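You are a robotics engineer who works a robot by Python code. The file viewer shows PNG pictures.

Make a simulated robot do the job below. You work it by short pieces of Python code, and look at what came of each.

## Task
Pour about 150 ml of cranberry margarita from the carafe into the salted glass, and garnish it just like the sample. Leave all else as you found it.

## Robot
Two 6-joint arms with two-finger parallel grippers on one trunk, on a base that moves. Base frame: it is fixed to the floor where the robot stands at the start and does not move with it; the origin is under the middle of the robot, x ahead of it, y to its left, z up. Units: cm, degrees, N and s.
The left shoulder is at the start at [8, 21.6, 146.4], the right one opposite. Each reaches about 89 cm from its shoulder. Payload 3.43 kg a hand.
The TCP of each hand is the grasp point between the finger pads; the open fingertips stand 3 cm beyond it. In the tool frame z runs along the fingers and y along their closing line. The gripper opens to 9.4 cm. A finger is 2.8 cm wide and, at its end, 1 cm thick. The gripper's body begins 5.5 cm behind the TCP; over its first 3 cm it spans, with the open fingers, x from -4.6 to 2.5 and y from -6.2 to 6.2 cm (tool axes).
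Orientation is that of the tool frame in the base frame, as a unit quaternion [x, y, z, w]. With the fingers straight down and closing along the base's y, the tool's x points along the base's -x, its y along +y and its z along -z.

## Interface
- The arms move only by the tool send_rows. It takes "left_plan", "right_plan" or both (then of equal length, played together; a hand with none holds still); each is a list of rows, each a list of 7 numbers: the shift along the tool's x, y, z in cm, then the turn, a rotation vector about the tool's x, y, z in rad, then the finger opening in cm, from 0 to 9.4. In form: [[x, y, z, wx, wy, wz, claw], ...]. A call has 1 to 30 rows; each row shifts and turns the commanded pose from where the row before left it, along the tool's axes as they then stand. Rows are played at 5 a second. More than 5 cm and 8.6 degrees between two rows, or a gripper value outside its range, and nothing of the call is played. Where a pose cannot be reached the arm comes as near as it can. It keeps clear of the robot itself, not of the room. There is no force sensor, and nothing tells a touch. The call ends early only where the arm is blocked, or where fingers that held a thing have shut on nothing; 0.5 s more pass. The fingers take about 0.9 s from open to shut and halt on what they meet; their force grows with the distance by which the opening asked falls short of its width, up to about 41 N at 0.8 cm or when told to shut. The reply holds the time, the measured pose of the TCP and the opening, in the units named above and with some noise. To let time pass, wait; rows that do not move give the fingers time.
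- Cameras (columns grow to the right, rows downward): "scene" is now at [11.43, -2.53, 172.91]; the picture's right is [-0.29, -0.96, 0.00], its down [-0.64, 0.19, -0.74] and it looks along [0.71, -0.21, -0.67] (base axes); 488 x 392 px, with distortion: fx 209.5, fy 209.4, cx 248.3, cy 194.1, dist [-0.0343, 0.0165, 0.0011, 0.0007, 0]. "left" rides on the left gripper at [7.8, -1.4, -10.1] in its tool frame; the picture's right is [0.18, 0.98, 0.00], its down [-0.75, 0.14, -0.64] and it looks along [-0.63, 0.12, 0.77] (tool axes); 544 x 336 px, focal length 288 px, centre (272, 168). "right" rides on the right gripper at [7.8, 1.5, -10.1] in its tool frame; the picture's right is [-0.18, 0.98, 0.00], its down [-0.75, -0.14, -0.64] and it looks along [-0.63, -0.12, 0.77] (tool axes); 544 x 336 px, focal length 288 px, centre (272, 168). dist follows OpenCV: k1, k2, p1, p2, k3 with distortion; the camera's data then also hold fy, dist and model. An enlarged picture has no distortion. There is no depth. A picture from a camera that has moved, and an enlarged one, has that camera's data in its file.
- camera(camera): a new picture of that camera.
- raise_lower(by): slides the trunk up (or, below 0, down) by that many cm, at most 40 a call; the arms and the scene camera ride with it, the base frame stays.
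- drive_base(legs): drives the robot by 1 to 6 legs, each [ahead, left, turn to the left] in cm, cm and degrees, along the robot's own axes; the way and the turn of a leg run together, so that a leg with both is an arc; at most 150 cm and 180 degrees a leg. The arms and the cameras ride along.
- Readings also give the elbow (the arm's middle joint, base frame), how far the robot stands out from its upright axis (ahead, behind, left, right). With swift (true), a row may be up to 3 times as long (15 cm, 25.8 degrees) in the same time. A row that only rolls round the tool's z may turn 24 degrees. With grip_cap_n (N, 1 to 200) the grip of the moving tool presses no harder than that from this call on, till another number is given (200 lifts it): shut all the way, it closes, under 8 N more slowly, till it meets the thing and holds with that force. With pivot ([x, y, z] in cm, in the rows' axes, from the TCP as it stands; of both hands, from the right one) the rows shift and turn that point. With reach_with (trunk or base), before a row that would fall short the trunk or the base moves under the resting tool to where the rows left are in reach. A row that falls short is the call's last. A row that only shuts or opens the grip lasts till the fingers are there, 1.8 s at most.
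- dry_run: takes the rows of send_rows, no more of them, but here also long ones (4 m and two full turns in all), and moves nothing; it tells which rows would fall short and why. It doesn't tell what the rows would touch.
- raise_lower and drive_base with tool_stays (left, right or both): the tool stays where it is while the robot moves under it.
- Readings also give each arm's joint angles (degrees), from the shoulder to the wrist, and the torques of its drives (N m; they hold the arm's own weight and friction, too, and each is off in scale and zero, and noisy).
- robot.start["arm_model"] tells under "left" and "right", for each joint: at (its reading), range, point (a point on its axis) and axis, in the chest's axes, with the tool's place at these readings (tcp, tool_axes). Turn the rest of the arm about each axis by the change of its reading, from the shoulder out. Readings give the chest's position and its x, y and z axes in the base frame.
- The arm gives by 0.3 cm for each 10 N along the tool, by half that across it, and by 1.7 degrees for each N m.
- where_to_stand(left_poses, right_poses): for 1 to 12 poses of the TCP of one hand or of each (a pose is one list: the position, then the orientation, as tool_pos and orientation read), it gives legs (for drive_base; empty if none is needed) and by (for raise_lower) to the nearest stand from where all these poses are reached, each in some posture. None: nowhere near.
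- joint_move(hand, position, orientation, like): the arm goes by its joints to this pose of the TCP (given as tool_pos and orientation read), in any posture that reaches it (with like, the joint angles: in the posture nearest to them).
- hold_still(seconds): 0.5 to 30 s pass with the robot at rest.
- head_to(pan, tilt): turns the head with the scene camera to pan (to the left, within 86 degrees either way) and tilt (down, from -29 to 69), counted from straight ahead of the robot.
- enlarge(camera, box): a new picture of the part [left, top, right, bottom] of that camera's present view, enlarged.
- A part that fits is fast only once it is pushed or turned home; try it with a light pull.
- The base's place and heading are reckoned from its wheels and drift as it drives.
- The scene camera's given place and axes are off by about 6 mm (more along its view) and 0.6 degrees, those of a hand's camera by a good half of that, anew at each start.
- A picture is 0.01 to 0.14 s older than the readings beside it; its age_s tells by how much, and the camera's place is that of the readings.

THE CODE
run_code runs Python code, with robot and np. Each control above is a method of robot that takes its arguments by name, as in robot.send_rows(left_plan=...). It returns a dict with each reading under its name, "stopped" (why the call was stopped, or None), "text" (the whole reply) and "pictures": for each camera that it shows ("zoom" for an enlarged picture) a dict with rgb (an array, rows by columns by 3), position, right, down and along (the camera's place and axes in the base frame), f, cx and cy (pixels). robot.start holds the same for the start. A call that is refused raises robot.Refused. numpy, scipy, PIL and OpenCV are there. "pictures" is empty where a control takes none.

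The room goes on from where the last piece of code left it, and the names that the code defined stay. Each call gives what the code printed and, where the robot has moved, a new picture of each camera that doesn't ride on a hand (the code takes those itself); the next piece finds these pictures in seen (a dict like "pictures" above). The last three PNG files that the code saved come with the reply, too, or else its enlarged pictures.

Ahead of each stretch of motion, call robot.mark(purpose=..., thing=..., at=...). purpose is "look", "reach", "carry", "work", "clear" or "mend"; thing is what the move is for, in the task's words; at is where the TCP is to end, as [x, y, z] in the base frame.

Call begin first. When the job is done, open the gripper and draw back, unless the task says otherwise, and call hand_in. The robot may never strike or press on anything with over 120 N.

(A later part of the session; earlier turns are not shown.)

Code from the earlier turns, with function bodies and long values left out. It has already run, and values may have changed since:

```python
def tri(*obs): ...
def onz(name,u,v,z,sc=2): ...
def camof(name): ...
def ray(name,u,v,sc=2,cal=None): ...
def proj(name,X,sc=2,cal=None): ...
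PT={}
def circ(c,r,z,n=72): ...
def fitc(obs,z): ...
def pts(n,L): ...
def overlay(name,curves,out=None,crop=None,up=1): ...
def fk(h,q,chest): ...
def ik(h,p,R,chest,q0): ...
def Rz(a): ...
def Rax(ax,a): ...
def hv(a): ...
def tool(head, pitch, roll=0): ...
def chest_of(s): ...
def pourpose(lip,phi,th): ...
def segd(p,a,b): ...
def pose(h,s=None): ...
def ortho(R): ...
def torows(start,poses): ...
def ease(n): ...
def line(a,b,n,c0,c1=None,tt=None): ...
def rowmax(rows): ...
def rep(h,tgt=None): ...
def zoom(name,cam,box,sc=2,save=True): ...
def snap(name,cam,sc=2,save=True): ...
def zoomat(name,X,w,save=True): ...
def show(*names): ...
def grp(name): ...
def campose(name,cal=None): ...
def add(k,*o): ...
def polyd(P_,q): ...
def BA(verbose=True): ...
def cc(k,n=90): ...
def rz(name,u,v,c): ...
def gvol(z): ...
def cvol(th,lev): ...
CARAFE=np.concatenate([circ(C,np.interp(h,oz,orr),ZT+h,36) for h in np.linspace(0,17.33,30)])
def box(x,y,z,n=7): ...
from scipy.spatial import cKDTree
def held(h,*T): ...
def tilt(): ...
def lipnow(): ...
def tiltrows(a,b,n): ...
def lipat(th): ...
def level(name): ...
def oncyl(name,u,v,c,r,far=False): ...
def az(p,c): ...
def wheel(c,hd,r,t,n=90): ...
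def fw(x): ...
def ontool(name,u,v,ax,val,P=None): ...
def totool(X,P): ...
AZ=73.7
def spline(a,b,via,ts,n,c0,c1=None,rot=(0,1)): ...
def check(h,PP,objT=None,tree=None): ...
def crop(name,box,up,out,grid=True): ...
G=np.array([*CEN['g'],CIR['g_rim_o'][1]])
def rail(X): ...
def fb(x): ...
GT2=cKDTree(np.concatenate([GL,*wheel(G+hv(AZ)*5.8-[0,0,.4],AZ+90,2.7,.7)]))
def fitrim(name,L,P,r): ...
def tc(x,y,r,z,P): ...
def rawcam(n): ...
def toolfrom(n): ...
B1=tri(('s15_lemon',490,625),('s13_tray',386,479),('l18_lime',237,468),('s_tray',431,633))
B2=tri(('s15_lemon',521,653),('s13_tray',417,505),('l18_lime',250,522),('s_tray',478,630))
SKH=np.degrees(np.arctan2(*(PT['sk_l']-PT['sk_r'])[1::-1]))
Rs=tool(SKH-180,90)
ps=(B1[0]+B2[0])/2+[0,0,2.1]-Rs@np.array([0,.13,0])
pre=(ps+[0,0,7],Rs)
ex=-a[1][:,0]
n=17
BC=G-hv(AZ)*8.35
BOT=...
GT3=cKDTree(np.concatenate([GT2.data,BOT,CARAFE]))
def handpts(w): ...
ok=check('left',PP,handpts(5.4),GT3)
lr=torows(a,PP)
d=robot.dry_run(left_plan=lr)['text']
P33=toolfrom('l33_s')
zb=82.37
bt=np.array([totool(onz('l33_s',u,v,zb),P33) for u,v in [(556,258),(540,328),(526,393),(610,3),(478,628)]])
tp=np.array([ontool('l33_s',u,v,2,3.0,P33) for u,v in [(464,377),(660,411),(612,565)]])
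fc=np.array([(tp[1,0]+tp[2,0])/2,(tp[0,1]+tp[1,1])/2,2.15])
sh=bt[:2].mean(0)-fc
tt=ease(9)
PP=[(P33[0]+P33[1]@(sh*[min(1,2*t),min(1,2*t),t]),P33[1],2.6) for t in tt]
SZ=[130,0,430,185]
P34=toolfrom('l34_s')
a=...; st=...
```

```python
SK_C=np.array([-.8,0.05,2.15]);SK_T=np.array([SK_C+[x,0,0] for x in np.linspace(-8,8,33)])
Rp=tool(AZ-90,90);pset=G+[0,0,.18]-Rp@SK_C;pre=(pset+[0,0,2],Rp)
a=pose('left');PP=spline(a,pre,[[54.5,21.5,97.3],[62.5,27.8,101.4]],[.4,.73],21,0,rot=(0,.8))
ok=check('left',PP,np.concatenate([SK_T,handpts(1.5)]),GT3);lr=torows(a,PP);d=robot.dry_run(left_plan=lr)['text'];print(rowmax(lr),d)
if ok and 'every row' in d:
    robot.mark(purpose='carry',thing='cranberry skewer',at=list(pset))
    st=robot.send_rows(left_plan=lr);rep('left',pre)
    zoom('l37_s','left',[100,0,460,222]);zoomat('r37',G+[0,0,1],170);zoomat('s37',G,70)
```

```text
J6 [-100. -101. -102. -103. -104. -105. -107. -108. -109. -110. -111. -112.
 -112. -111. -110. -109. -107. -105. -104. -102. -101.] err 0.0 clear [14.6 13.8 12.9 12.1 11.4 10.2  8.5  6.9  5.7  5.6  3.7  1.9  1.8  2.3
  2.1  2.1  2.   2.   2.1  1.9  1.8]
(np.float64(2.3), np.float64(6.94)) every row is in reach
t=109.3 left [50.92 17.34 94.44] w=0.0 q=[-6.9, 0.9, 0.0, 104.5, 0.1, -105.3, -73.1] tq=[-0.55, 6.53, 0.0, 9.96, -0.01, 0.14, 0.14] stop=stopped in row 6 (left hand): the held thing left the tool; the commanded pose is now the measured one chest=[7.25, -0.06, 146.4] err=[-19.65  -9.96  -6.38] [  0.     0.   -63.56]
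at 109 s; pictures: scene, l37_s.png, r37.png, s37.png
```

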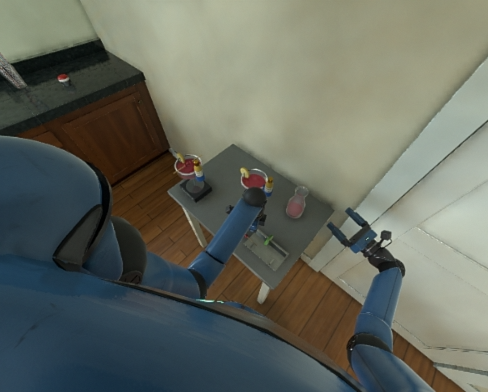

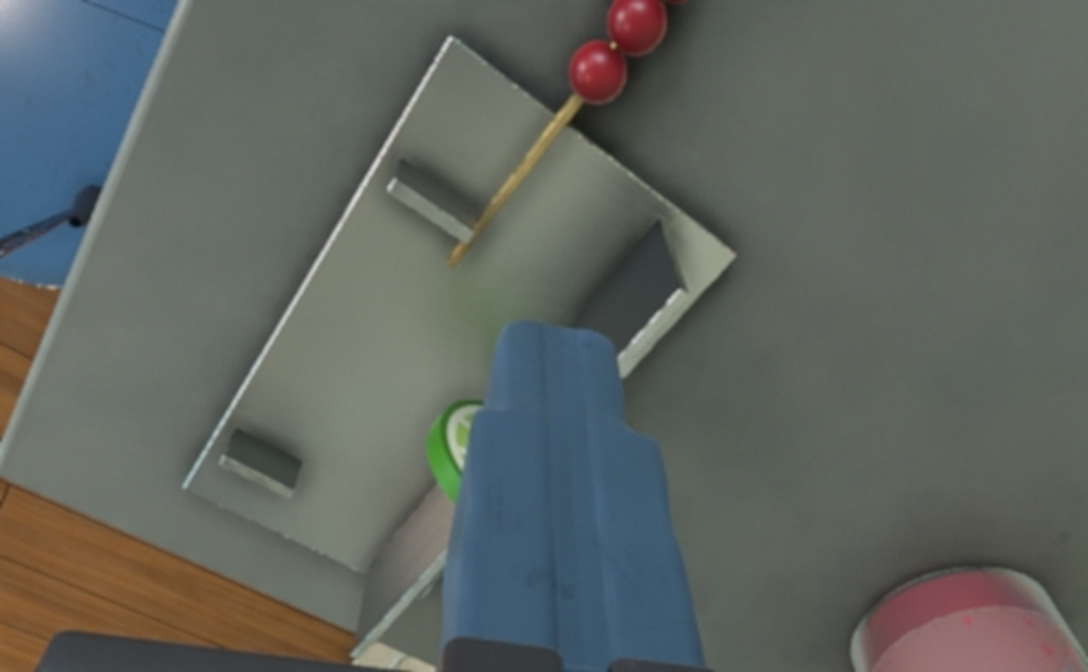

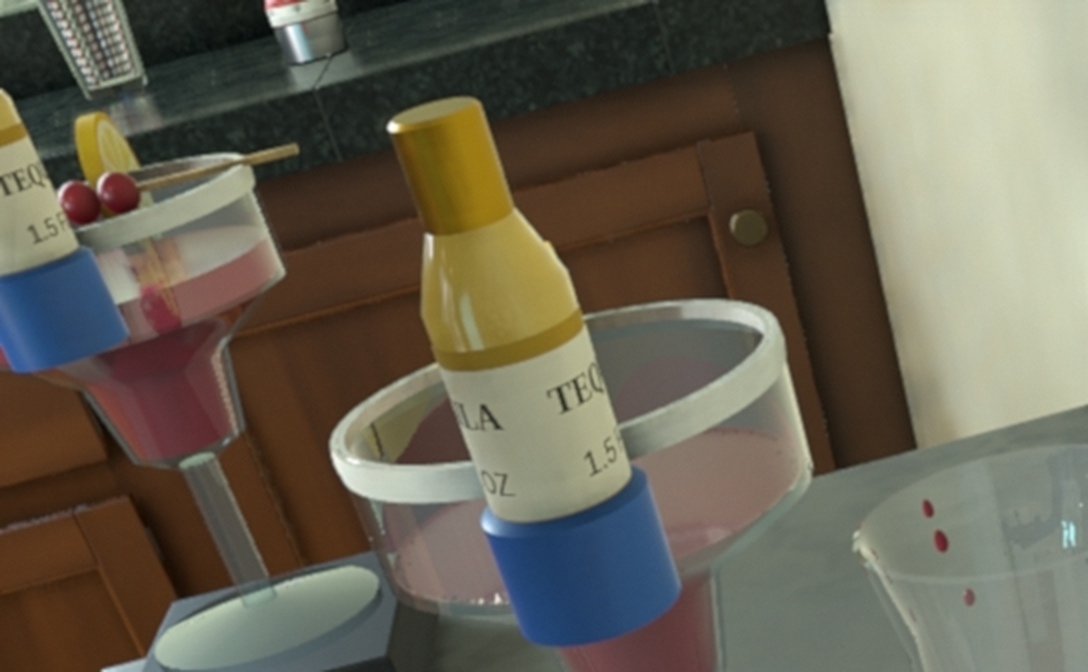

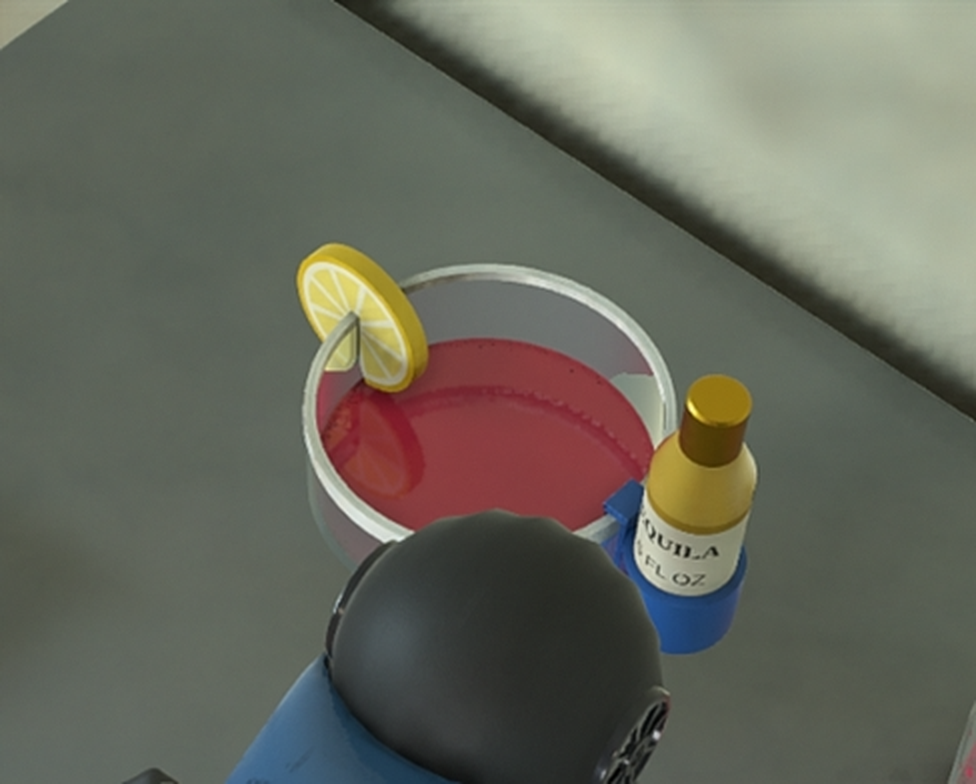

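```python
print(st['text'])
snap('L38','left');zoomat('s38',[50,19,81],70);zoom('l38_s','left',[200,0,380,111])
```

```text
time_s: 109.3
left_tool_pos: [50.92, 17.34, 94.44]
left_orientation: [0.642, 0.767, 0.0, 0.0]
left_gripper_width: 0.0
left_joint angles: [-6.9, 0.9, 0.0, 104.5, 0.1, -105.3, -73.1]
left_joint torques: [-0.55, 6.53, 0.0, 9.96, -0.01, 0.14, 0.14]
left_elbow: [19.58, 20.81, 110.34]
right_tool_pos: [64.84, -12.87, 101.97]
right_orientation: [0.586, 0.362, 0.615, -0.384]
right_gripper_width: 9.43
right_joint angles: [13.6, 12.6, 0.0, 64.2, 95.9, -78.3, 76.1]
right_joint torques: [-0.28, 12.21, -0.22, 6.35, 1.17, -0.26, -0.06]
right_elbow: [26.46, -24.27, 111.59]
left joints allow a turn about the tool's z of: [100.0, -240.0]
trunk travel left (down, up): [-79.5, 4.5]
robot x, y, heading: [7.25, -0.12, 0.0]
stands out: [64.1, 37.7, 30.4, 36.9]
chest position: [7.25, -0.06, 146.4]
chest axes: [[1.0, 0.002, -0.0005], [-0.002, 1.0, -0.0002], [0.0005, 0.0002, 1.0]]
head pan, tilt: [28.0, 55.0]
stopped in row 6 (left hand): the held thing left the tool; the commanded pose is now the measured one
at 109 s; pictures: L38.png, s38.png, l38_s.png
```

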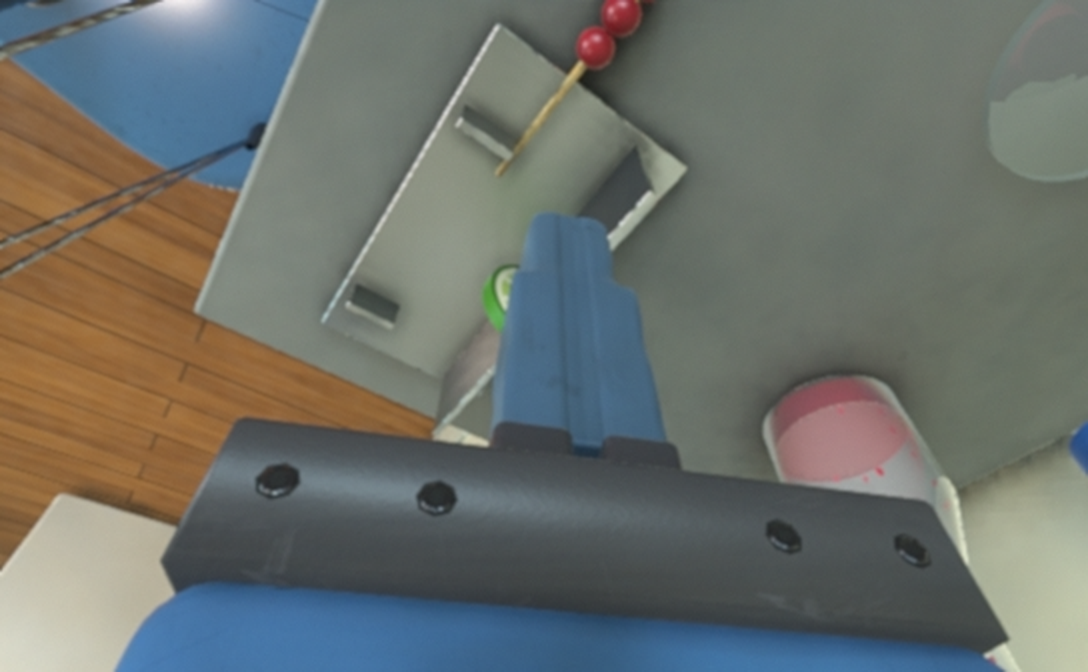

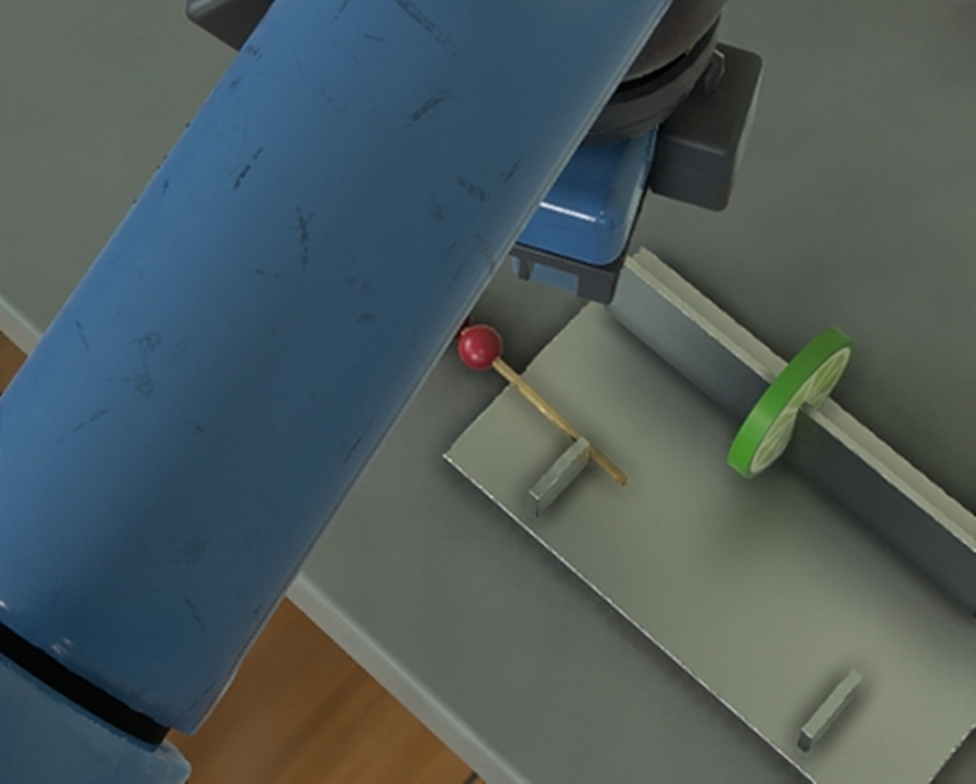

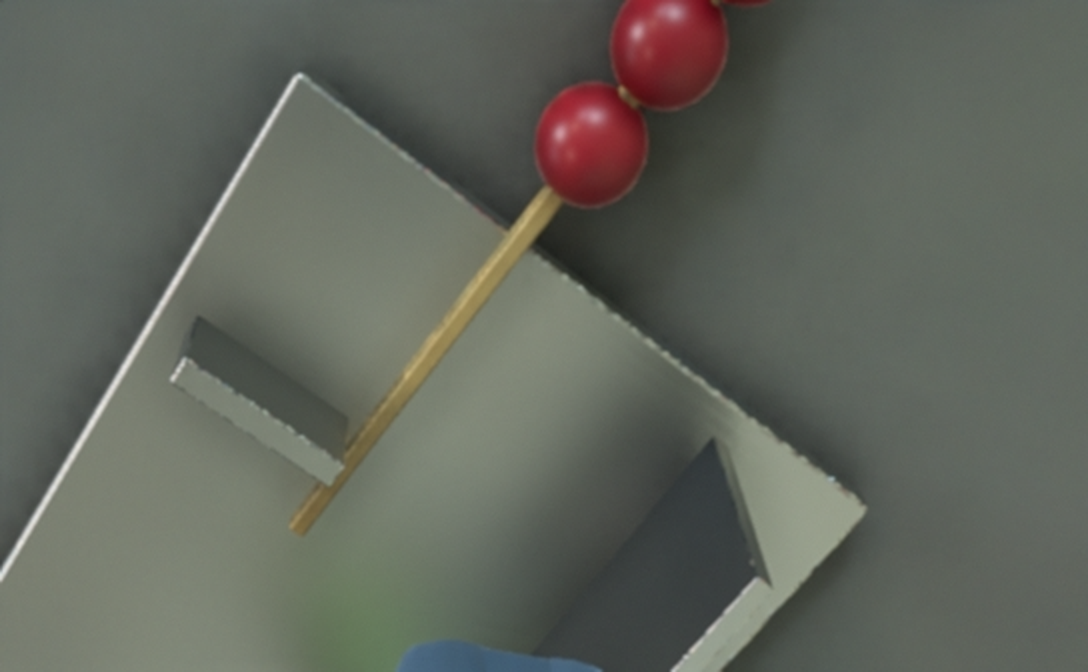

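```python
b3=tri(('l38_s',591,144),('s38',480,347));e3=tri(('l38_s',297,531),('s38',626,481));print(b3,e3)
zb=80.85
b3=onz('l38_s',591,144,zb);b2=onz('l38_s',669,46,zb);e3=onz('l38_s',297,531,80.65);print(b3,b2,e3,np.linalg.norm(b2-e3))
print('tray corner shift',onz('l38_s',298,73,PT['tray_nl'][2])-PT['tray_nl'],onz('l38_s',868,510,PT['tray_fl'][2])-PT['tray_fl'])
SKH=np.degrees(np.arctan2(*(b2-e3)[1::-1]));print(SKH)
Rs=tool(SKH-180,90);ps=b2+hv(SKH)*.73+[0,0,2.45]-Rs@np.array([0,.15,0]);pre=(ps+[0,0,3.5],Rs)
robot.mark(purpose='mend',thing='cranberry skewer',at=list(ps))
a=pose('left');PP=[(p,R,3.4) for p,R,_ in line(a,pre,9,3.4)];lr=torows(a,PP);print(rowmax(lr))
st=robot.send_rows(left_plan=lr);rep('left',pre)
zoom('l39_s','left',SZ);P39=toolfrom('l39_s');zoomat('s39',b2,60)
```

```text
(array([51.49, 20.46, 80.66]), array([0.08, 0.08])) (array([49.58, 14.17, 80.78]), array([0.08, 0.08]))
[51.53 20.46 80.85] [51.97 21.81 80.85] [49.66 14.07 80.65] 8.082506873873413
tray corner shift [ 0.19 -0.03  0.  ] [ 0.2  -0.08  0.  ]
73.37197876798902
(np.float64(1.37), np.float64(3.93))
t=111.6 left [51.91 22.58 86.78] w=3.41 q=[1.4, 1.8, 0.0, 89.6, 0.1, -91.3, -108.1] tq=[0.46, 6.59, -0.07, 10.03, -0.1, 0.17, 0.14] stop=None chest=[7.22, -0.1, 146.4] err=[-0.12  0.03 -0.02] [-0.09 -0.07  0.05]
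at 112 s; pictures: scene, l39_s.png, s39.png
```

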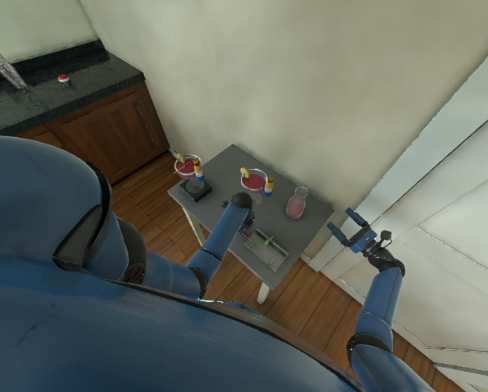

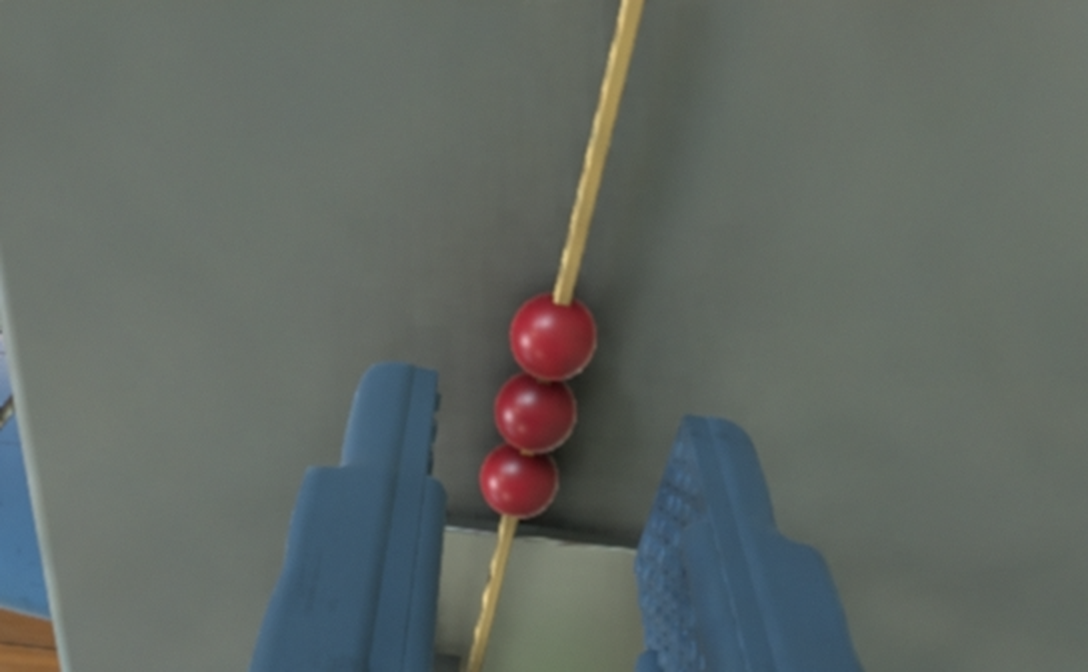

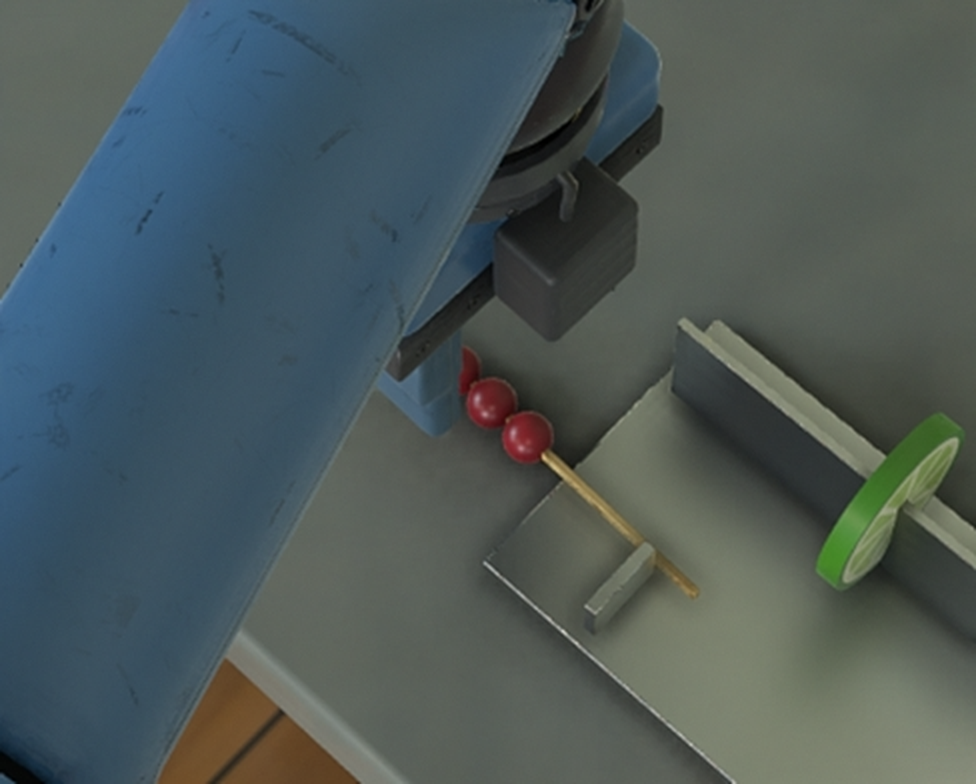

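```python
t2=tri(('l38_s',669,46),('l39_s',536,412),('s39',491,402));t3=tri(('l38_s',591,144),('l39_s',518,481),('s39',528,436));print(t2,t3,tri(('l38_s',591,144),('l39_s',518,481)))
zb=80.85
bt=np.array([totool(onz('l39_s',u,v,zb),P39) for u,v in [(553,337),(536,412),(518,481),(632,3),(477,665)]]);print(bt)
fc=np.array([-.34,.19,2.42]);sh=bt[:2].mean(0)-fc;print(sh)
assert abs(sh[:2]).max()<.6
PP=[(P39[0]+P39[1]@(sh*[min(1,2*t),min(1,2*t),t]),P39[1],3.4-.8*t) for t in [.15,.38,.62,.82,.94,1]]
st=robot.send_rows(left_plan=torows(P39,PP));rep('left')
zoom('l40_s','left',SZ);P40=toolfrom('l40_s');print(totool(t2[0],P40),P40[0]);zoomat('s40',b2,50)
```

```text
(array([51.92, 21.83, 80.83]), array([0.06, 0.07, 0.12])) (array([51.47, 20.44, 80.85]), array([0.06, 0.06, 0.1 ])) (array([51.51, 20.48, 80.99]), array([0.01, 0.01]))
[[ 0.59  0.22  5.88]
 [-0.86  0.22  5.89]
 [-2.34  0.18  5.9 ]
 [ 5.59  0.27  5.86]
 [-7.11  0.18  5.92]]
[0.2  0.03 3.47]
t=113.3 left [52.   22.63 83.26] w=2.81 q=[1.6, 2.9, 0.0, 81.9, 0.1, -84.8, -108.3] tq=[-0.05, 6.95, -0.02, 10.36, 0.01, 0.09, 0.13] stop=None chest=[7.21, -0.1, 146.4]
[-1.01  0.02  2.32] [52.19 22.81 83.15]
at 113 s; pictures: scene, l40_s.png, s40.png
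```

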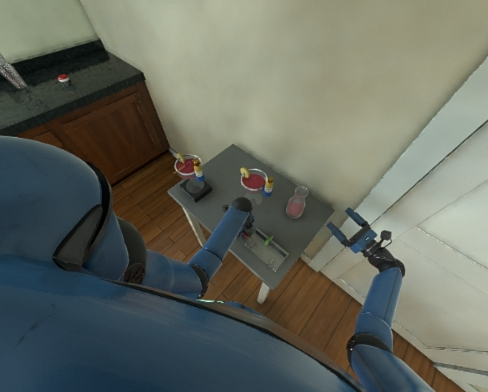

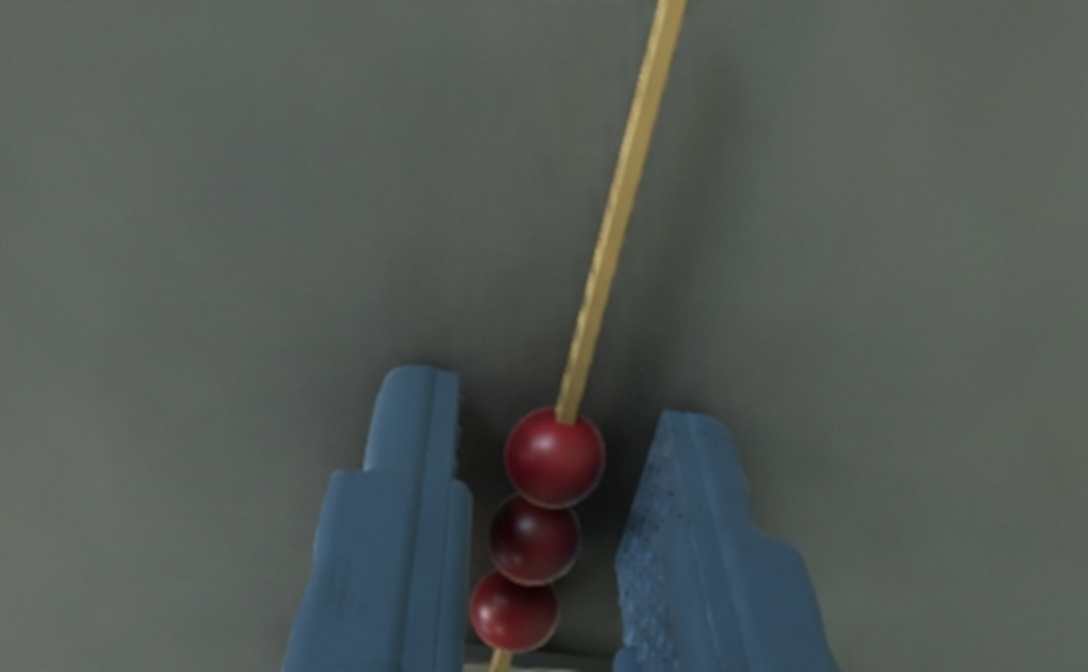

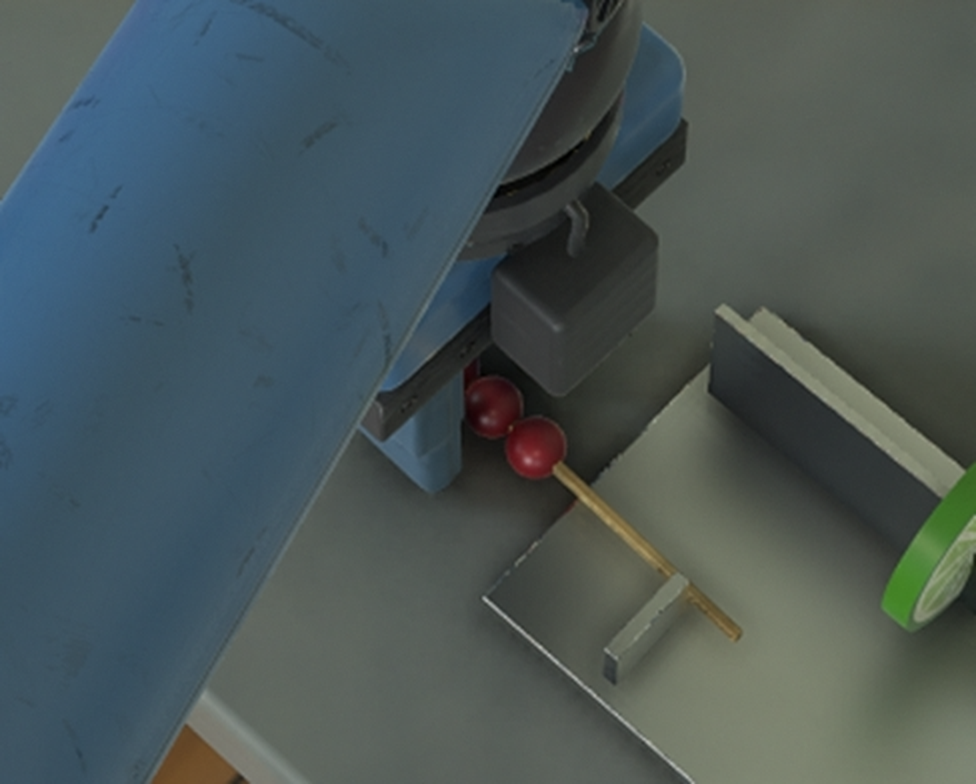

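```python
st=robot.send_rows(left_plan=[[0,0,0,0,0,0,0]],grip_cap_n=15);rep('left')
zoom('l41_s','left',SZ)
if 1.0<st['left_gripper_width']<1.7:
    a=pose('left');b=(a[0]+hv(SKH)*7+[0,0,6.5],tool(SKH-180+25,90))
    PP=spline(a,b,[a[0]+hv(SKH)*.3+[0,0,2]],[.27],12,0,rot=(.5,1))
    st=robot.send_rows(left_plan=torows(a,PP));rep('left',b)
    zoom('l42_s','left',SZ);P42=toolfrom('l42_s');zoomat('s42',b[0]-[0,0,3],70)
```

```text
t=115.2 left [52.12 22.65 83.44] w=1.37 q=[1.6, 3.1, 0.0, 81.8, 0.1, -85.0, -108.3] tq=[-0.15, 7.07, 0.0, 9.97, -0.03, 0.08, 0.13] stop=None chest=[7.21, -0.1, 146.4]
t=118.1 left [53.96 29.31 89.94] w=1.37 q=[11.3, 6.0, 0.0, 90.1, 0.0, -95.9, -93.2] tq=[-0.78, 7.65, 0.03, 10.15, -0.1, 0.14, 0.09] stop=None chest=[7.22, -0.09, 146.4] err=[-0.16 -0.05  0.  ] [ 0.01 -0.16 -0.1 ]
at 118 s; pictures: scene, l41_s.png, l42_s.png, s42.png
```

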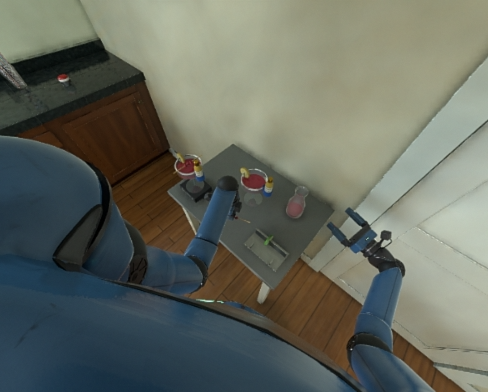

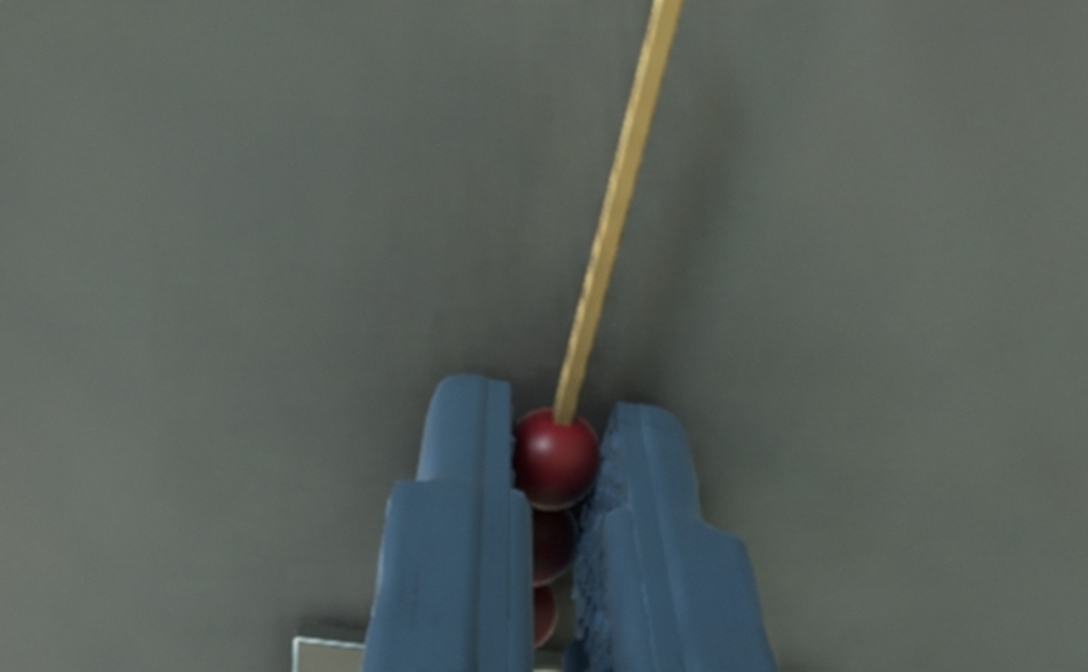

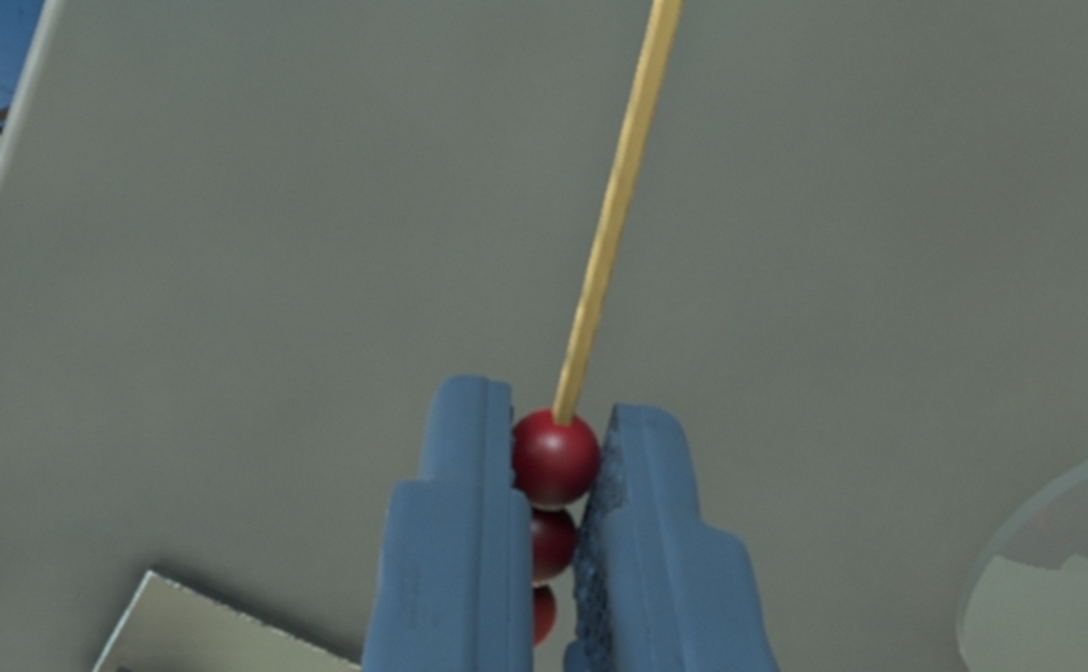

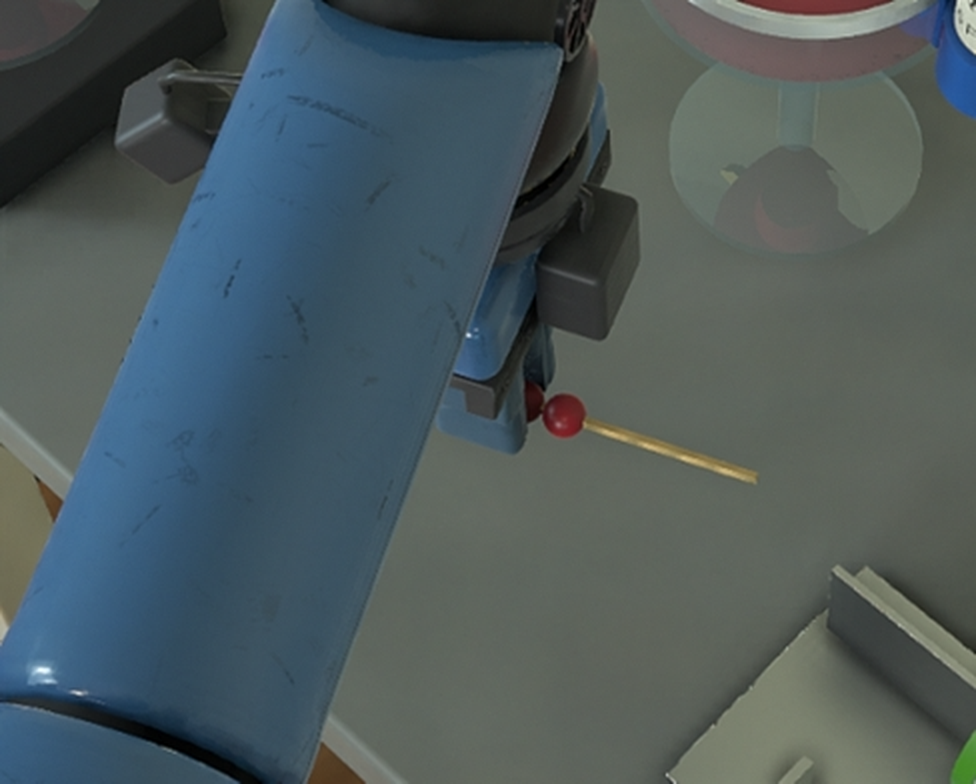

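```python
SK_C=np.array([-.75,0.05,2.5]);SK_T=np.array([SK_C+[x,0,-x*.025] for x in np.linspace(-8,8,33)])
Rp=tool(AZ-90,88.7);pset=G+[0,0,.22]-Rp@SK_C;pre=(pset+[0,0,1.3],Rp)
a=pose('left');PP=spline(a,pre,[[56,30.3,97.3],[62,29.6,101.4]],[.33,.64],20,0,rot=(0,.85))
ok=check('left',PP,np.concatenate([SK_T,handpts(1.5)]),GT3);lr=torows(a,PP);d=robot.dry_run(left_plan=lr)['text'];print(rowmax(lr),d)
if ok and 'every row' in d:
    robot.mark(purpose='carry',thing='cranberry skewer',at=list(pset))
    st=robot.send_rows(left_plan=lr);rep('left',pre)
    zoom('l43_s','left',[100,0,460,222]);zoomat('r43',G+[0,0,1],170);zoomat('s43',G,70)
```

```text
J6 [ -97.  -98. -100. -101. -103. -105. -107. -109. -110. -111. -111. -110.
 -110. -108. -107. -105. -104. -102. -101. -100.] err 0.0 clear [4.5 4.2 4.1 4.2 4.7 5.5 5.9 4.4 2.6 1.4 1.9 2.4 2.3 2.2 2.1 1.9 2.1 1.8
 1.7 1.6]
(np.float64(1.62), np.float64(5.09)) every row is in reach
t=122.3 left [ 70.8   27.38 100.59] w=1.37 q=[6.1, 34.6, 0.0, 66.3, 0.4, -99.9, -22.5] tq=[-0.15, 13.58, 0.06, 10.54, 0.11, 0.04, 0.11] stop=None chest=[7.24, -0.1, 146.4] err=[0.23 0.07 0.1 ] [ 0.09  0.13 -0.14]
at 122 s; pictures: scene, l43_s.png, r43.png, s43.png
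```

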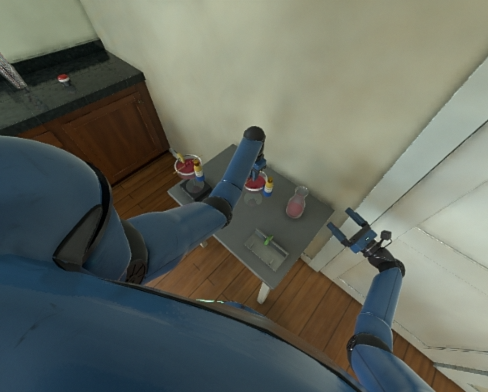

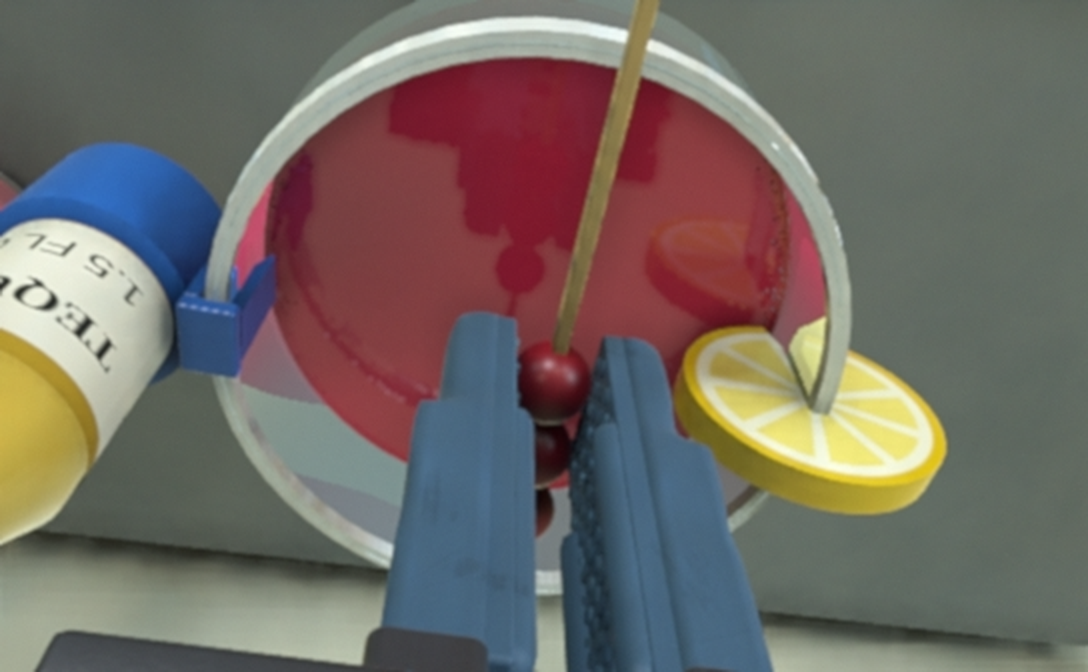

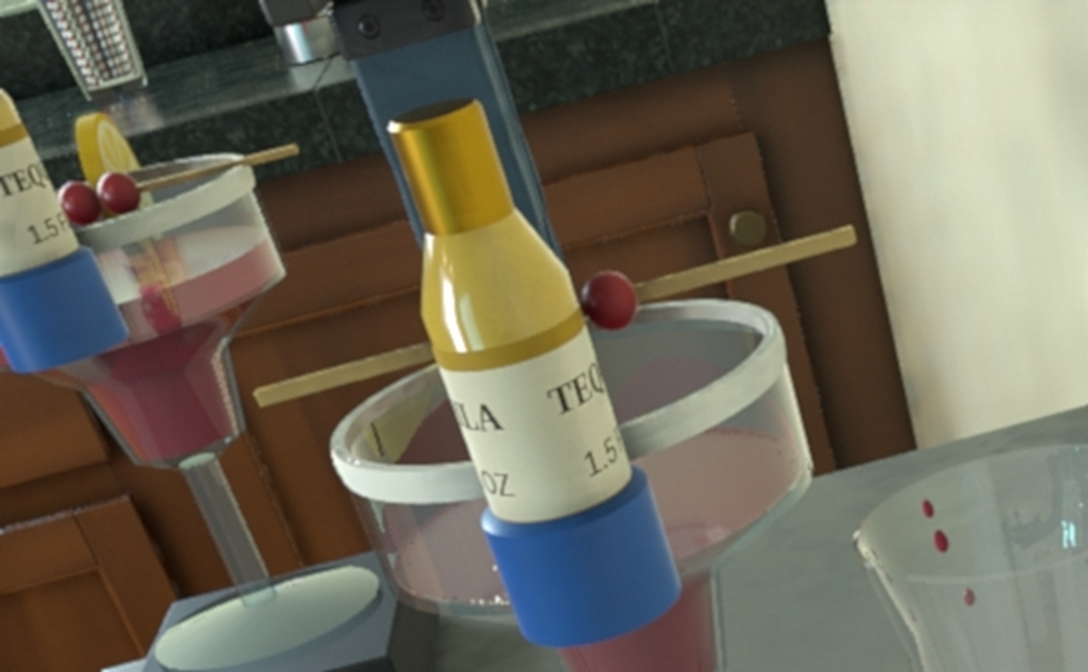

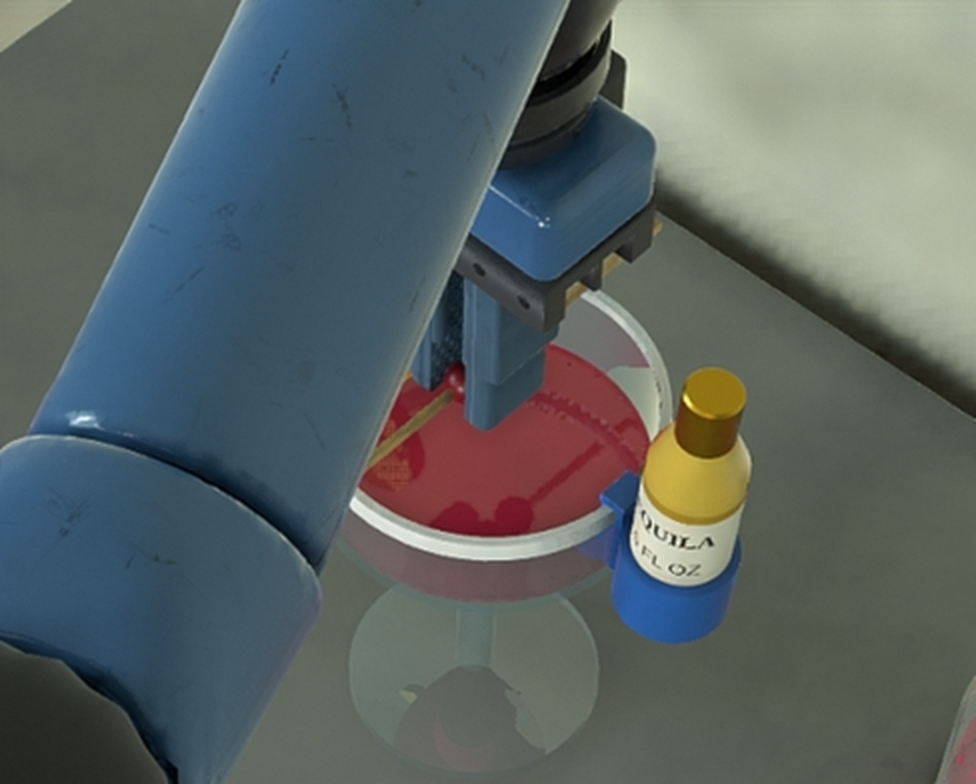

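```python
def onplane(name,u,v,p0,n):
    o,d=ray(name,u,v);return o+d*((p0-o)@n)/(d@n)
GF=np.stack([hv(AZ-90),hv(AZ),[0,0,1]],1)
e=np.array([(onplane('r43',u,v,G,hv(AZ))-G)@GF for u,v in [(256,398),(854,235)]]);print(e)
P43=toolfrom('l43_s');print('berry',(P43[0]+P43[1]@ontool('l43_s',554,381,2,2.35,P43)-G)@GF)
dz=e[:,2].mean()-0.25;du=-e[:,0].mean();print(dz,du)
assert 0.9<dz<1.8 and abs(du)<.6
a=pose('left');b=(a[0]+[0,0,-dz]+GF[:,0]*du,a[1])
st=robot.send_rows(left_plan=torows(a,line(a,b,5,0,tt=[.22,.5,.75,.92,1])));rep('left',b)
zoom('l44_s','left',[100,0,460,222]);zoomat('r44',G+[0,0,1],170)
```

```text
[[-7.52 -0.    1.36]
 [ 8.47  0.    1.61]]
berry [-1.22  0.31  1.56]
1.2343950639013812 -0.47158751144242217
t=123.6 left [70.1  27.49 99.35] w=1.37 q=[6.2, 33.4, 0.0, 66.1, 0.4, -98.5, -22.7] tq=[0.55, 12.54, 0.07, 9.63, 0.0, 0.02, 0.14] stop=None chest=[7.21, -0.12, 146.4] err=[-0.25 -0.02 -0.01] [ 0.02  0.11 -0.11]
at 124 s; pictures: scene, l44_s.png, r44.png
```

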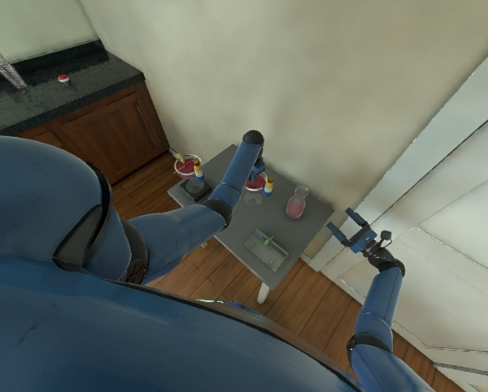

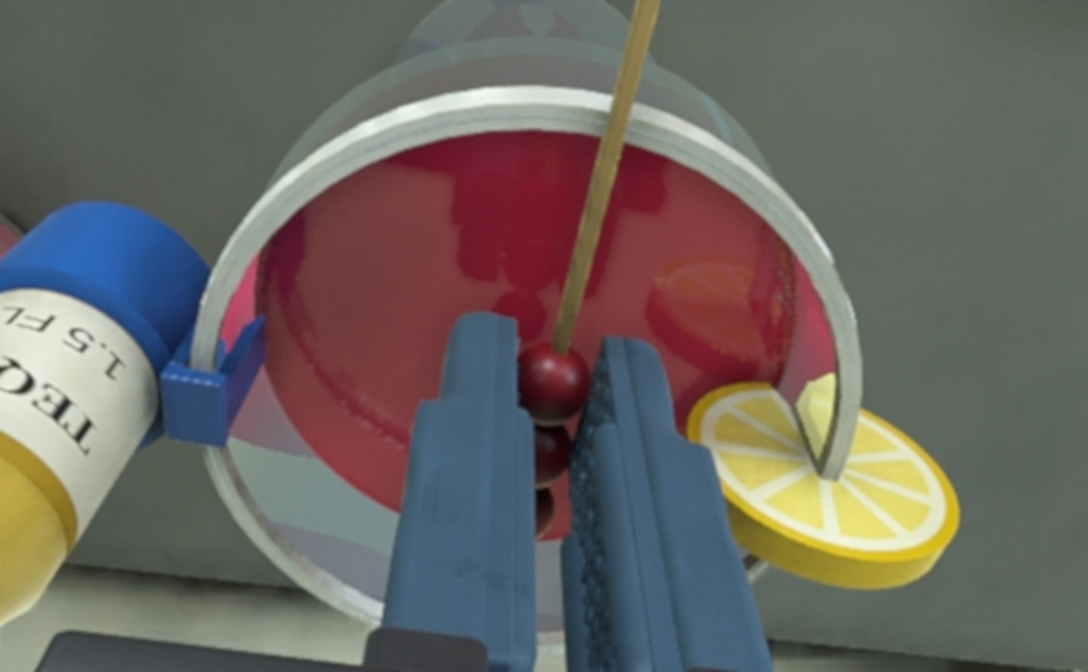

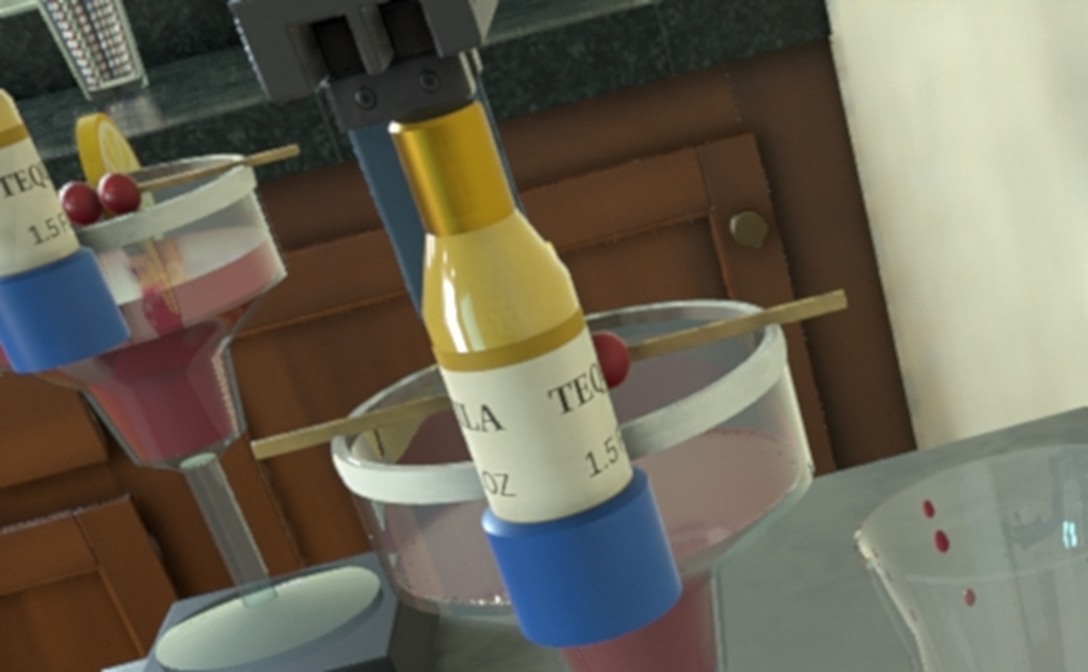

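```python
print(np.array([(onplane('r44',u,v,G,hv(AZ))-G)@GF for u,v in [(253,451),(845,299)]]))
robot.mark(purpose='clear',thing='cranberry skewer',at=[55,29,106])
st=robot.send_rows(left_plan=[[0,0,0,0,0,0,2.5]]);rep('left')
zoom('l45_s','left',[100,0,460,222]);zoomat('r45',G+[0,0,1],170)
```

```text
[[-8.16 -0.    0.12]
 [ 7.86 -0.    0.14]]
t=124.4 left [70.17 27.51 99.28] w=2.46 q=[6.2, 33.3, 0.0, 66.1, 0.4, -98.5, -22.7] tq=[-0.01, 13.47, 0.11, 10.65, 0.07, 0.12, 0.12] stop=None chest=[7.23, -0.09, 146.4]
at 124 s; pictures: scene, l45_s.png, r45.png
```

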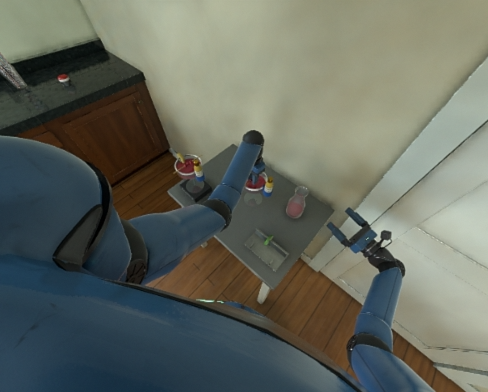

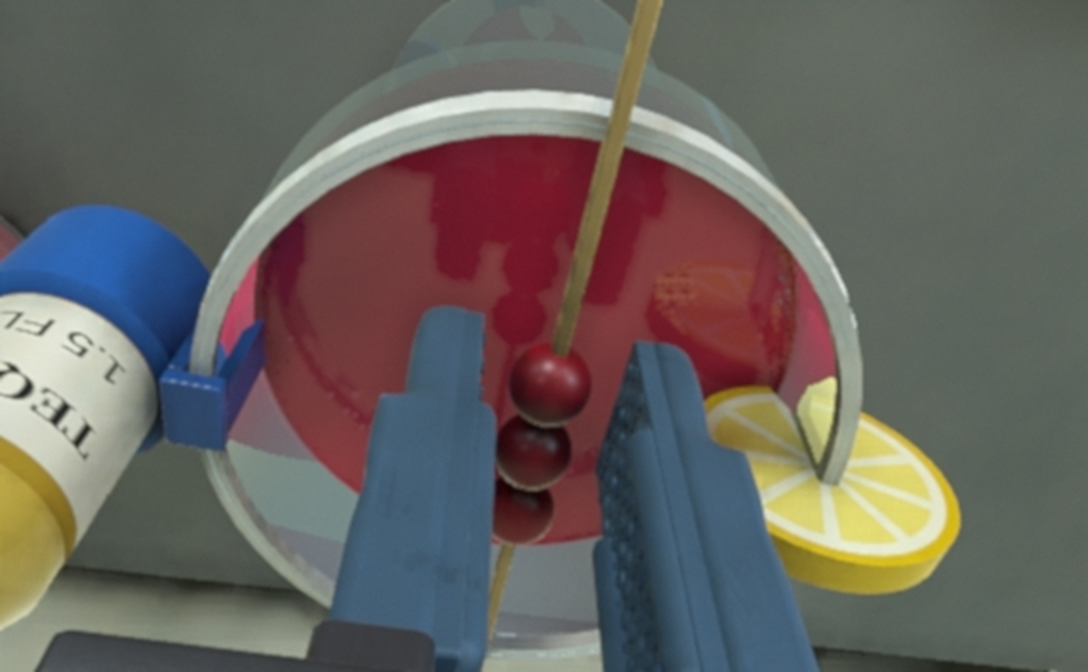

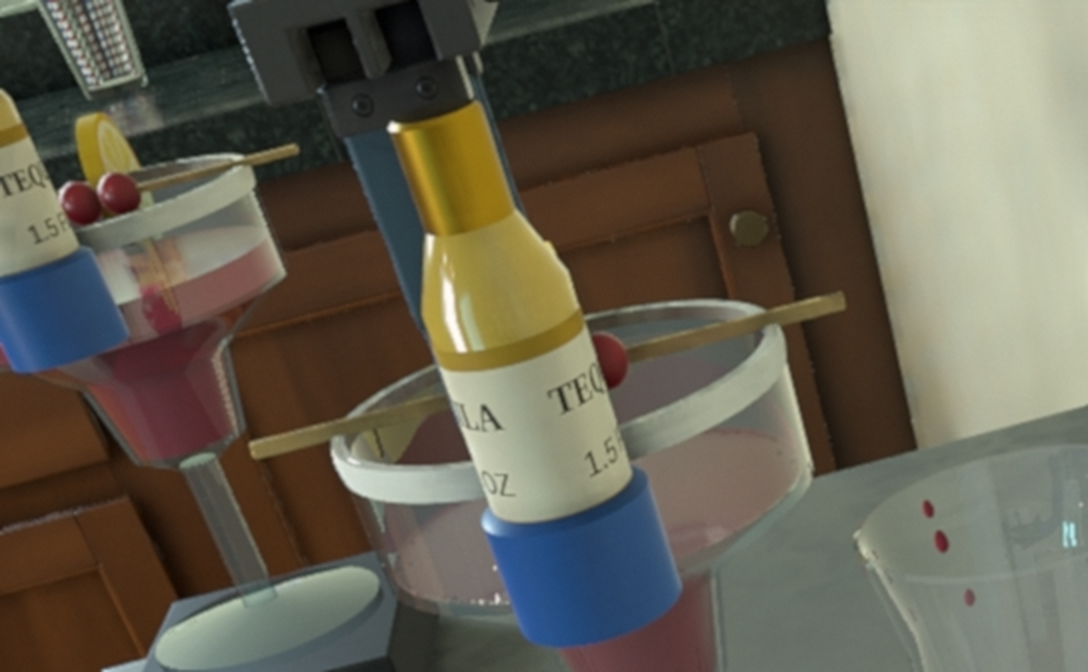

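```python
a=pose('left');up=(a[0]+[0,0,3],a[1]);b=(np.array([53,33,103.]),tool(AZ-90,66))
robot.mark(purpose='clear',thing='garnished glass',at=list(b[0]))
n=13;P2=spline(up,b,[[66,28.7,104.6]],[.27],n,2.5);P2=[(p,R,2.5 if t<.5 else 9.4) for (p,R,c),t in zip(P2,ease(n))]
PP=line(a,up,4,2.5,tt=[.13,.38,.68,1])+P2
ok=check('left',PP[3:],handpts(2.5),GT3);lr=torows(a,PP);d=robot.dry_run(left_plan=lr)['text'];print(rowmax(lr),d)
if ok and 'every row' in d:
    st=robot.send_rows(left_plan=lr);rep('left',b)
    zoomat('s46',G-[0,0,2],80);zoomat('l46',G-[0,0,1],260);zoom('s46_table','scene',[155,135,345,287])
```

```text
J6 [-103. -104. -106. -107. -108. -108. -108. -108. -106. -105. -103. -101.
 -100.  -99.] err 0.0 clear [ 2.1  2.4  2.9  3.9  5.   5.6  6.1  6.6  7.3  8.2  9.2 10.2 11.  11.6]
(np.float64(1.9), np.float64(2.34)) every row is in reach
t=128.4 left [ 53.    32.81 102.93] w=9.39 q=[24.5, -1.4, 0.0, 119.3, 15.7, -98.7, -36.0] tq=[-0.29, 6.22, 0.13, 9.78, 0.35, 0.31, 0.17] stop=None chest=[7.22, -0.09, 146.4] err=[ 0.   -0.19 -0.07] [ 0.15 -0.16 -0.  ]
at 128 s; pictures: scene, s46.png, l46.png, s46_table.png
```

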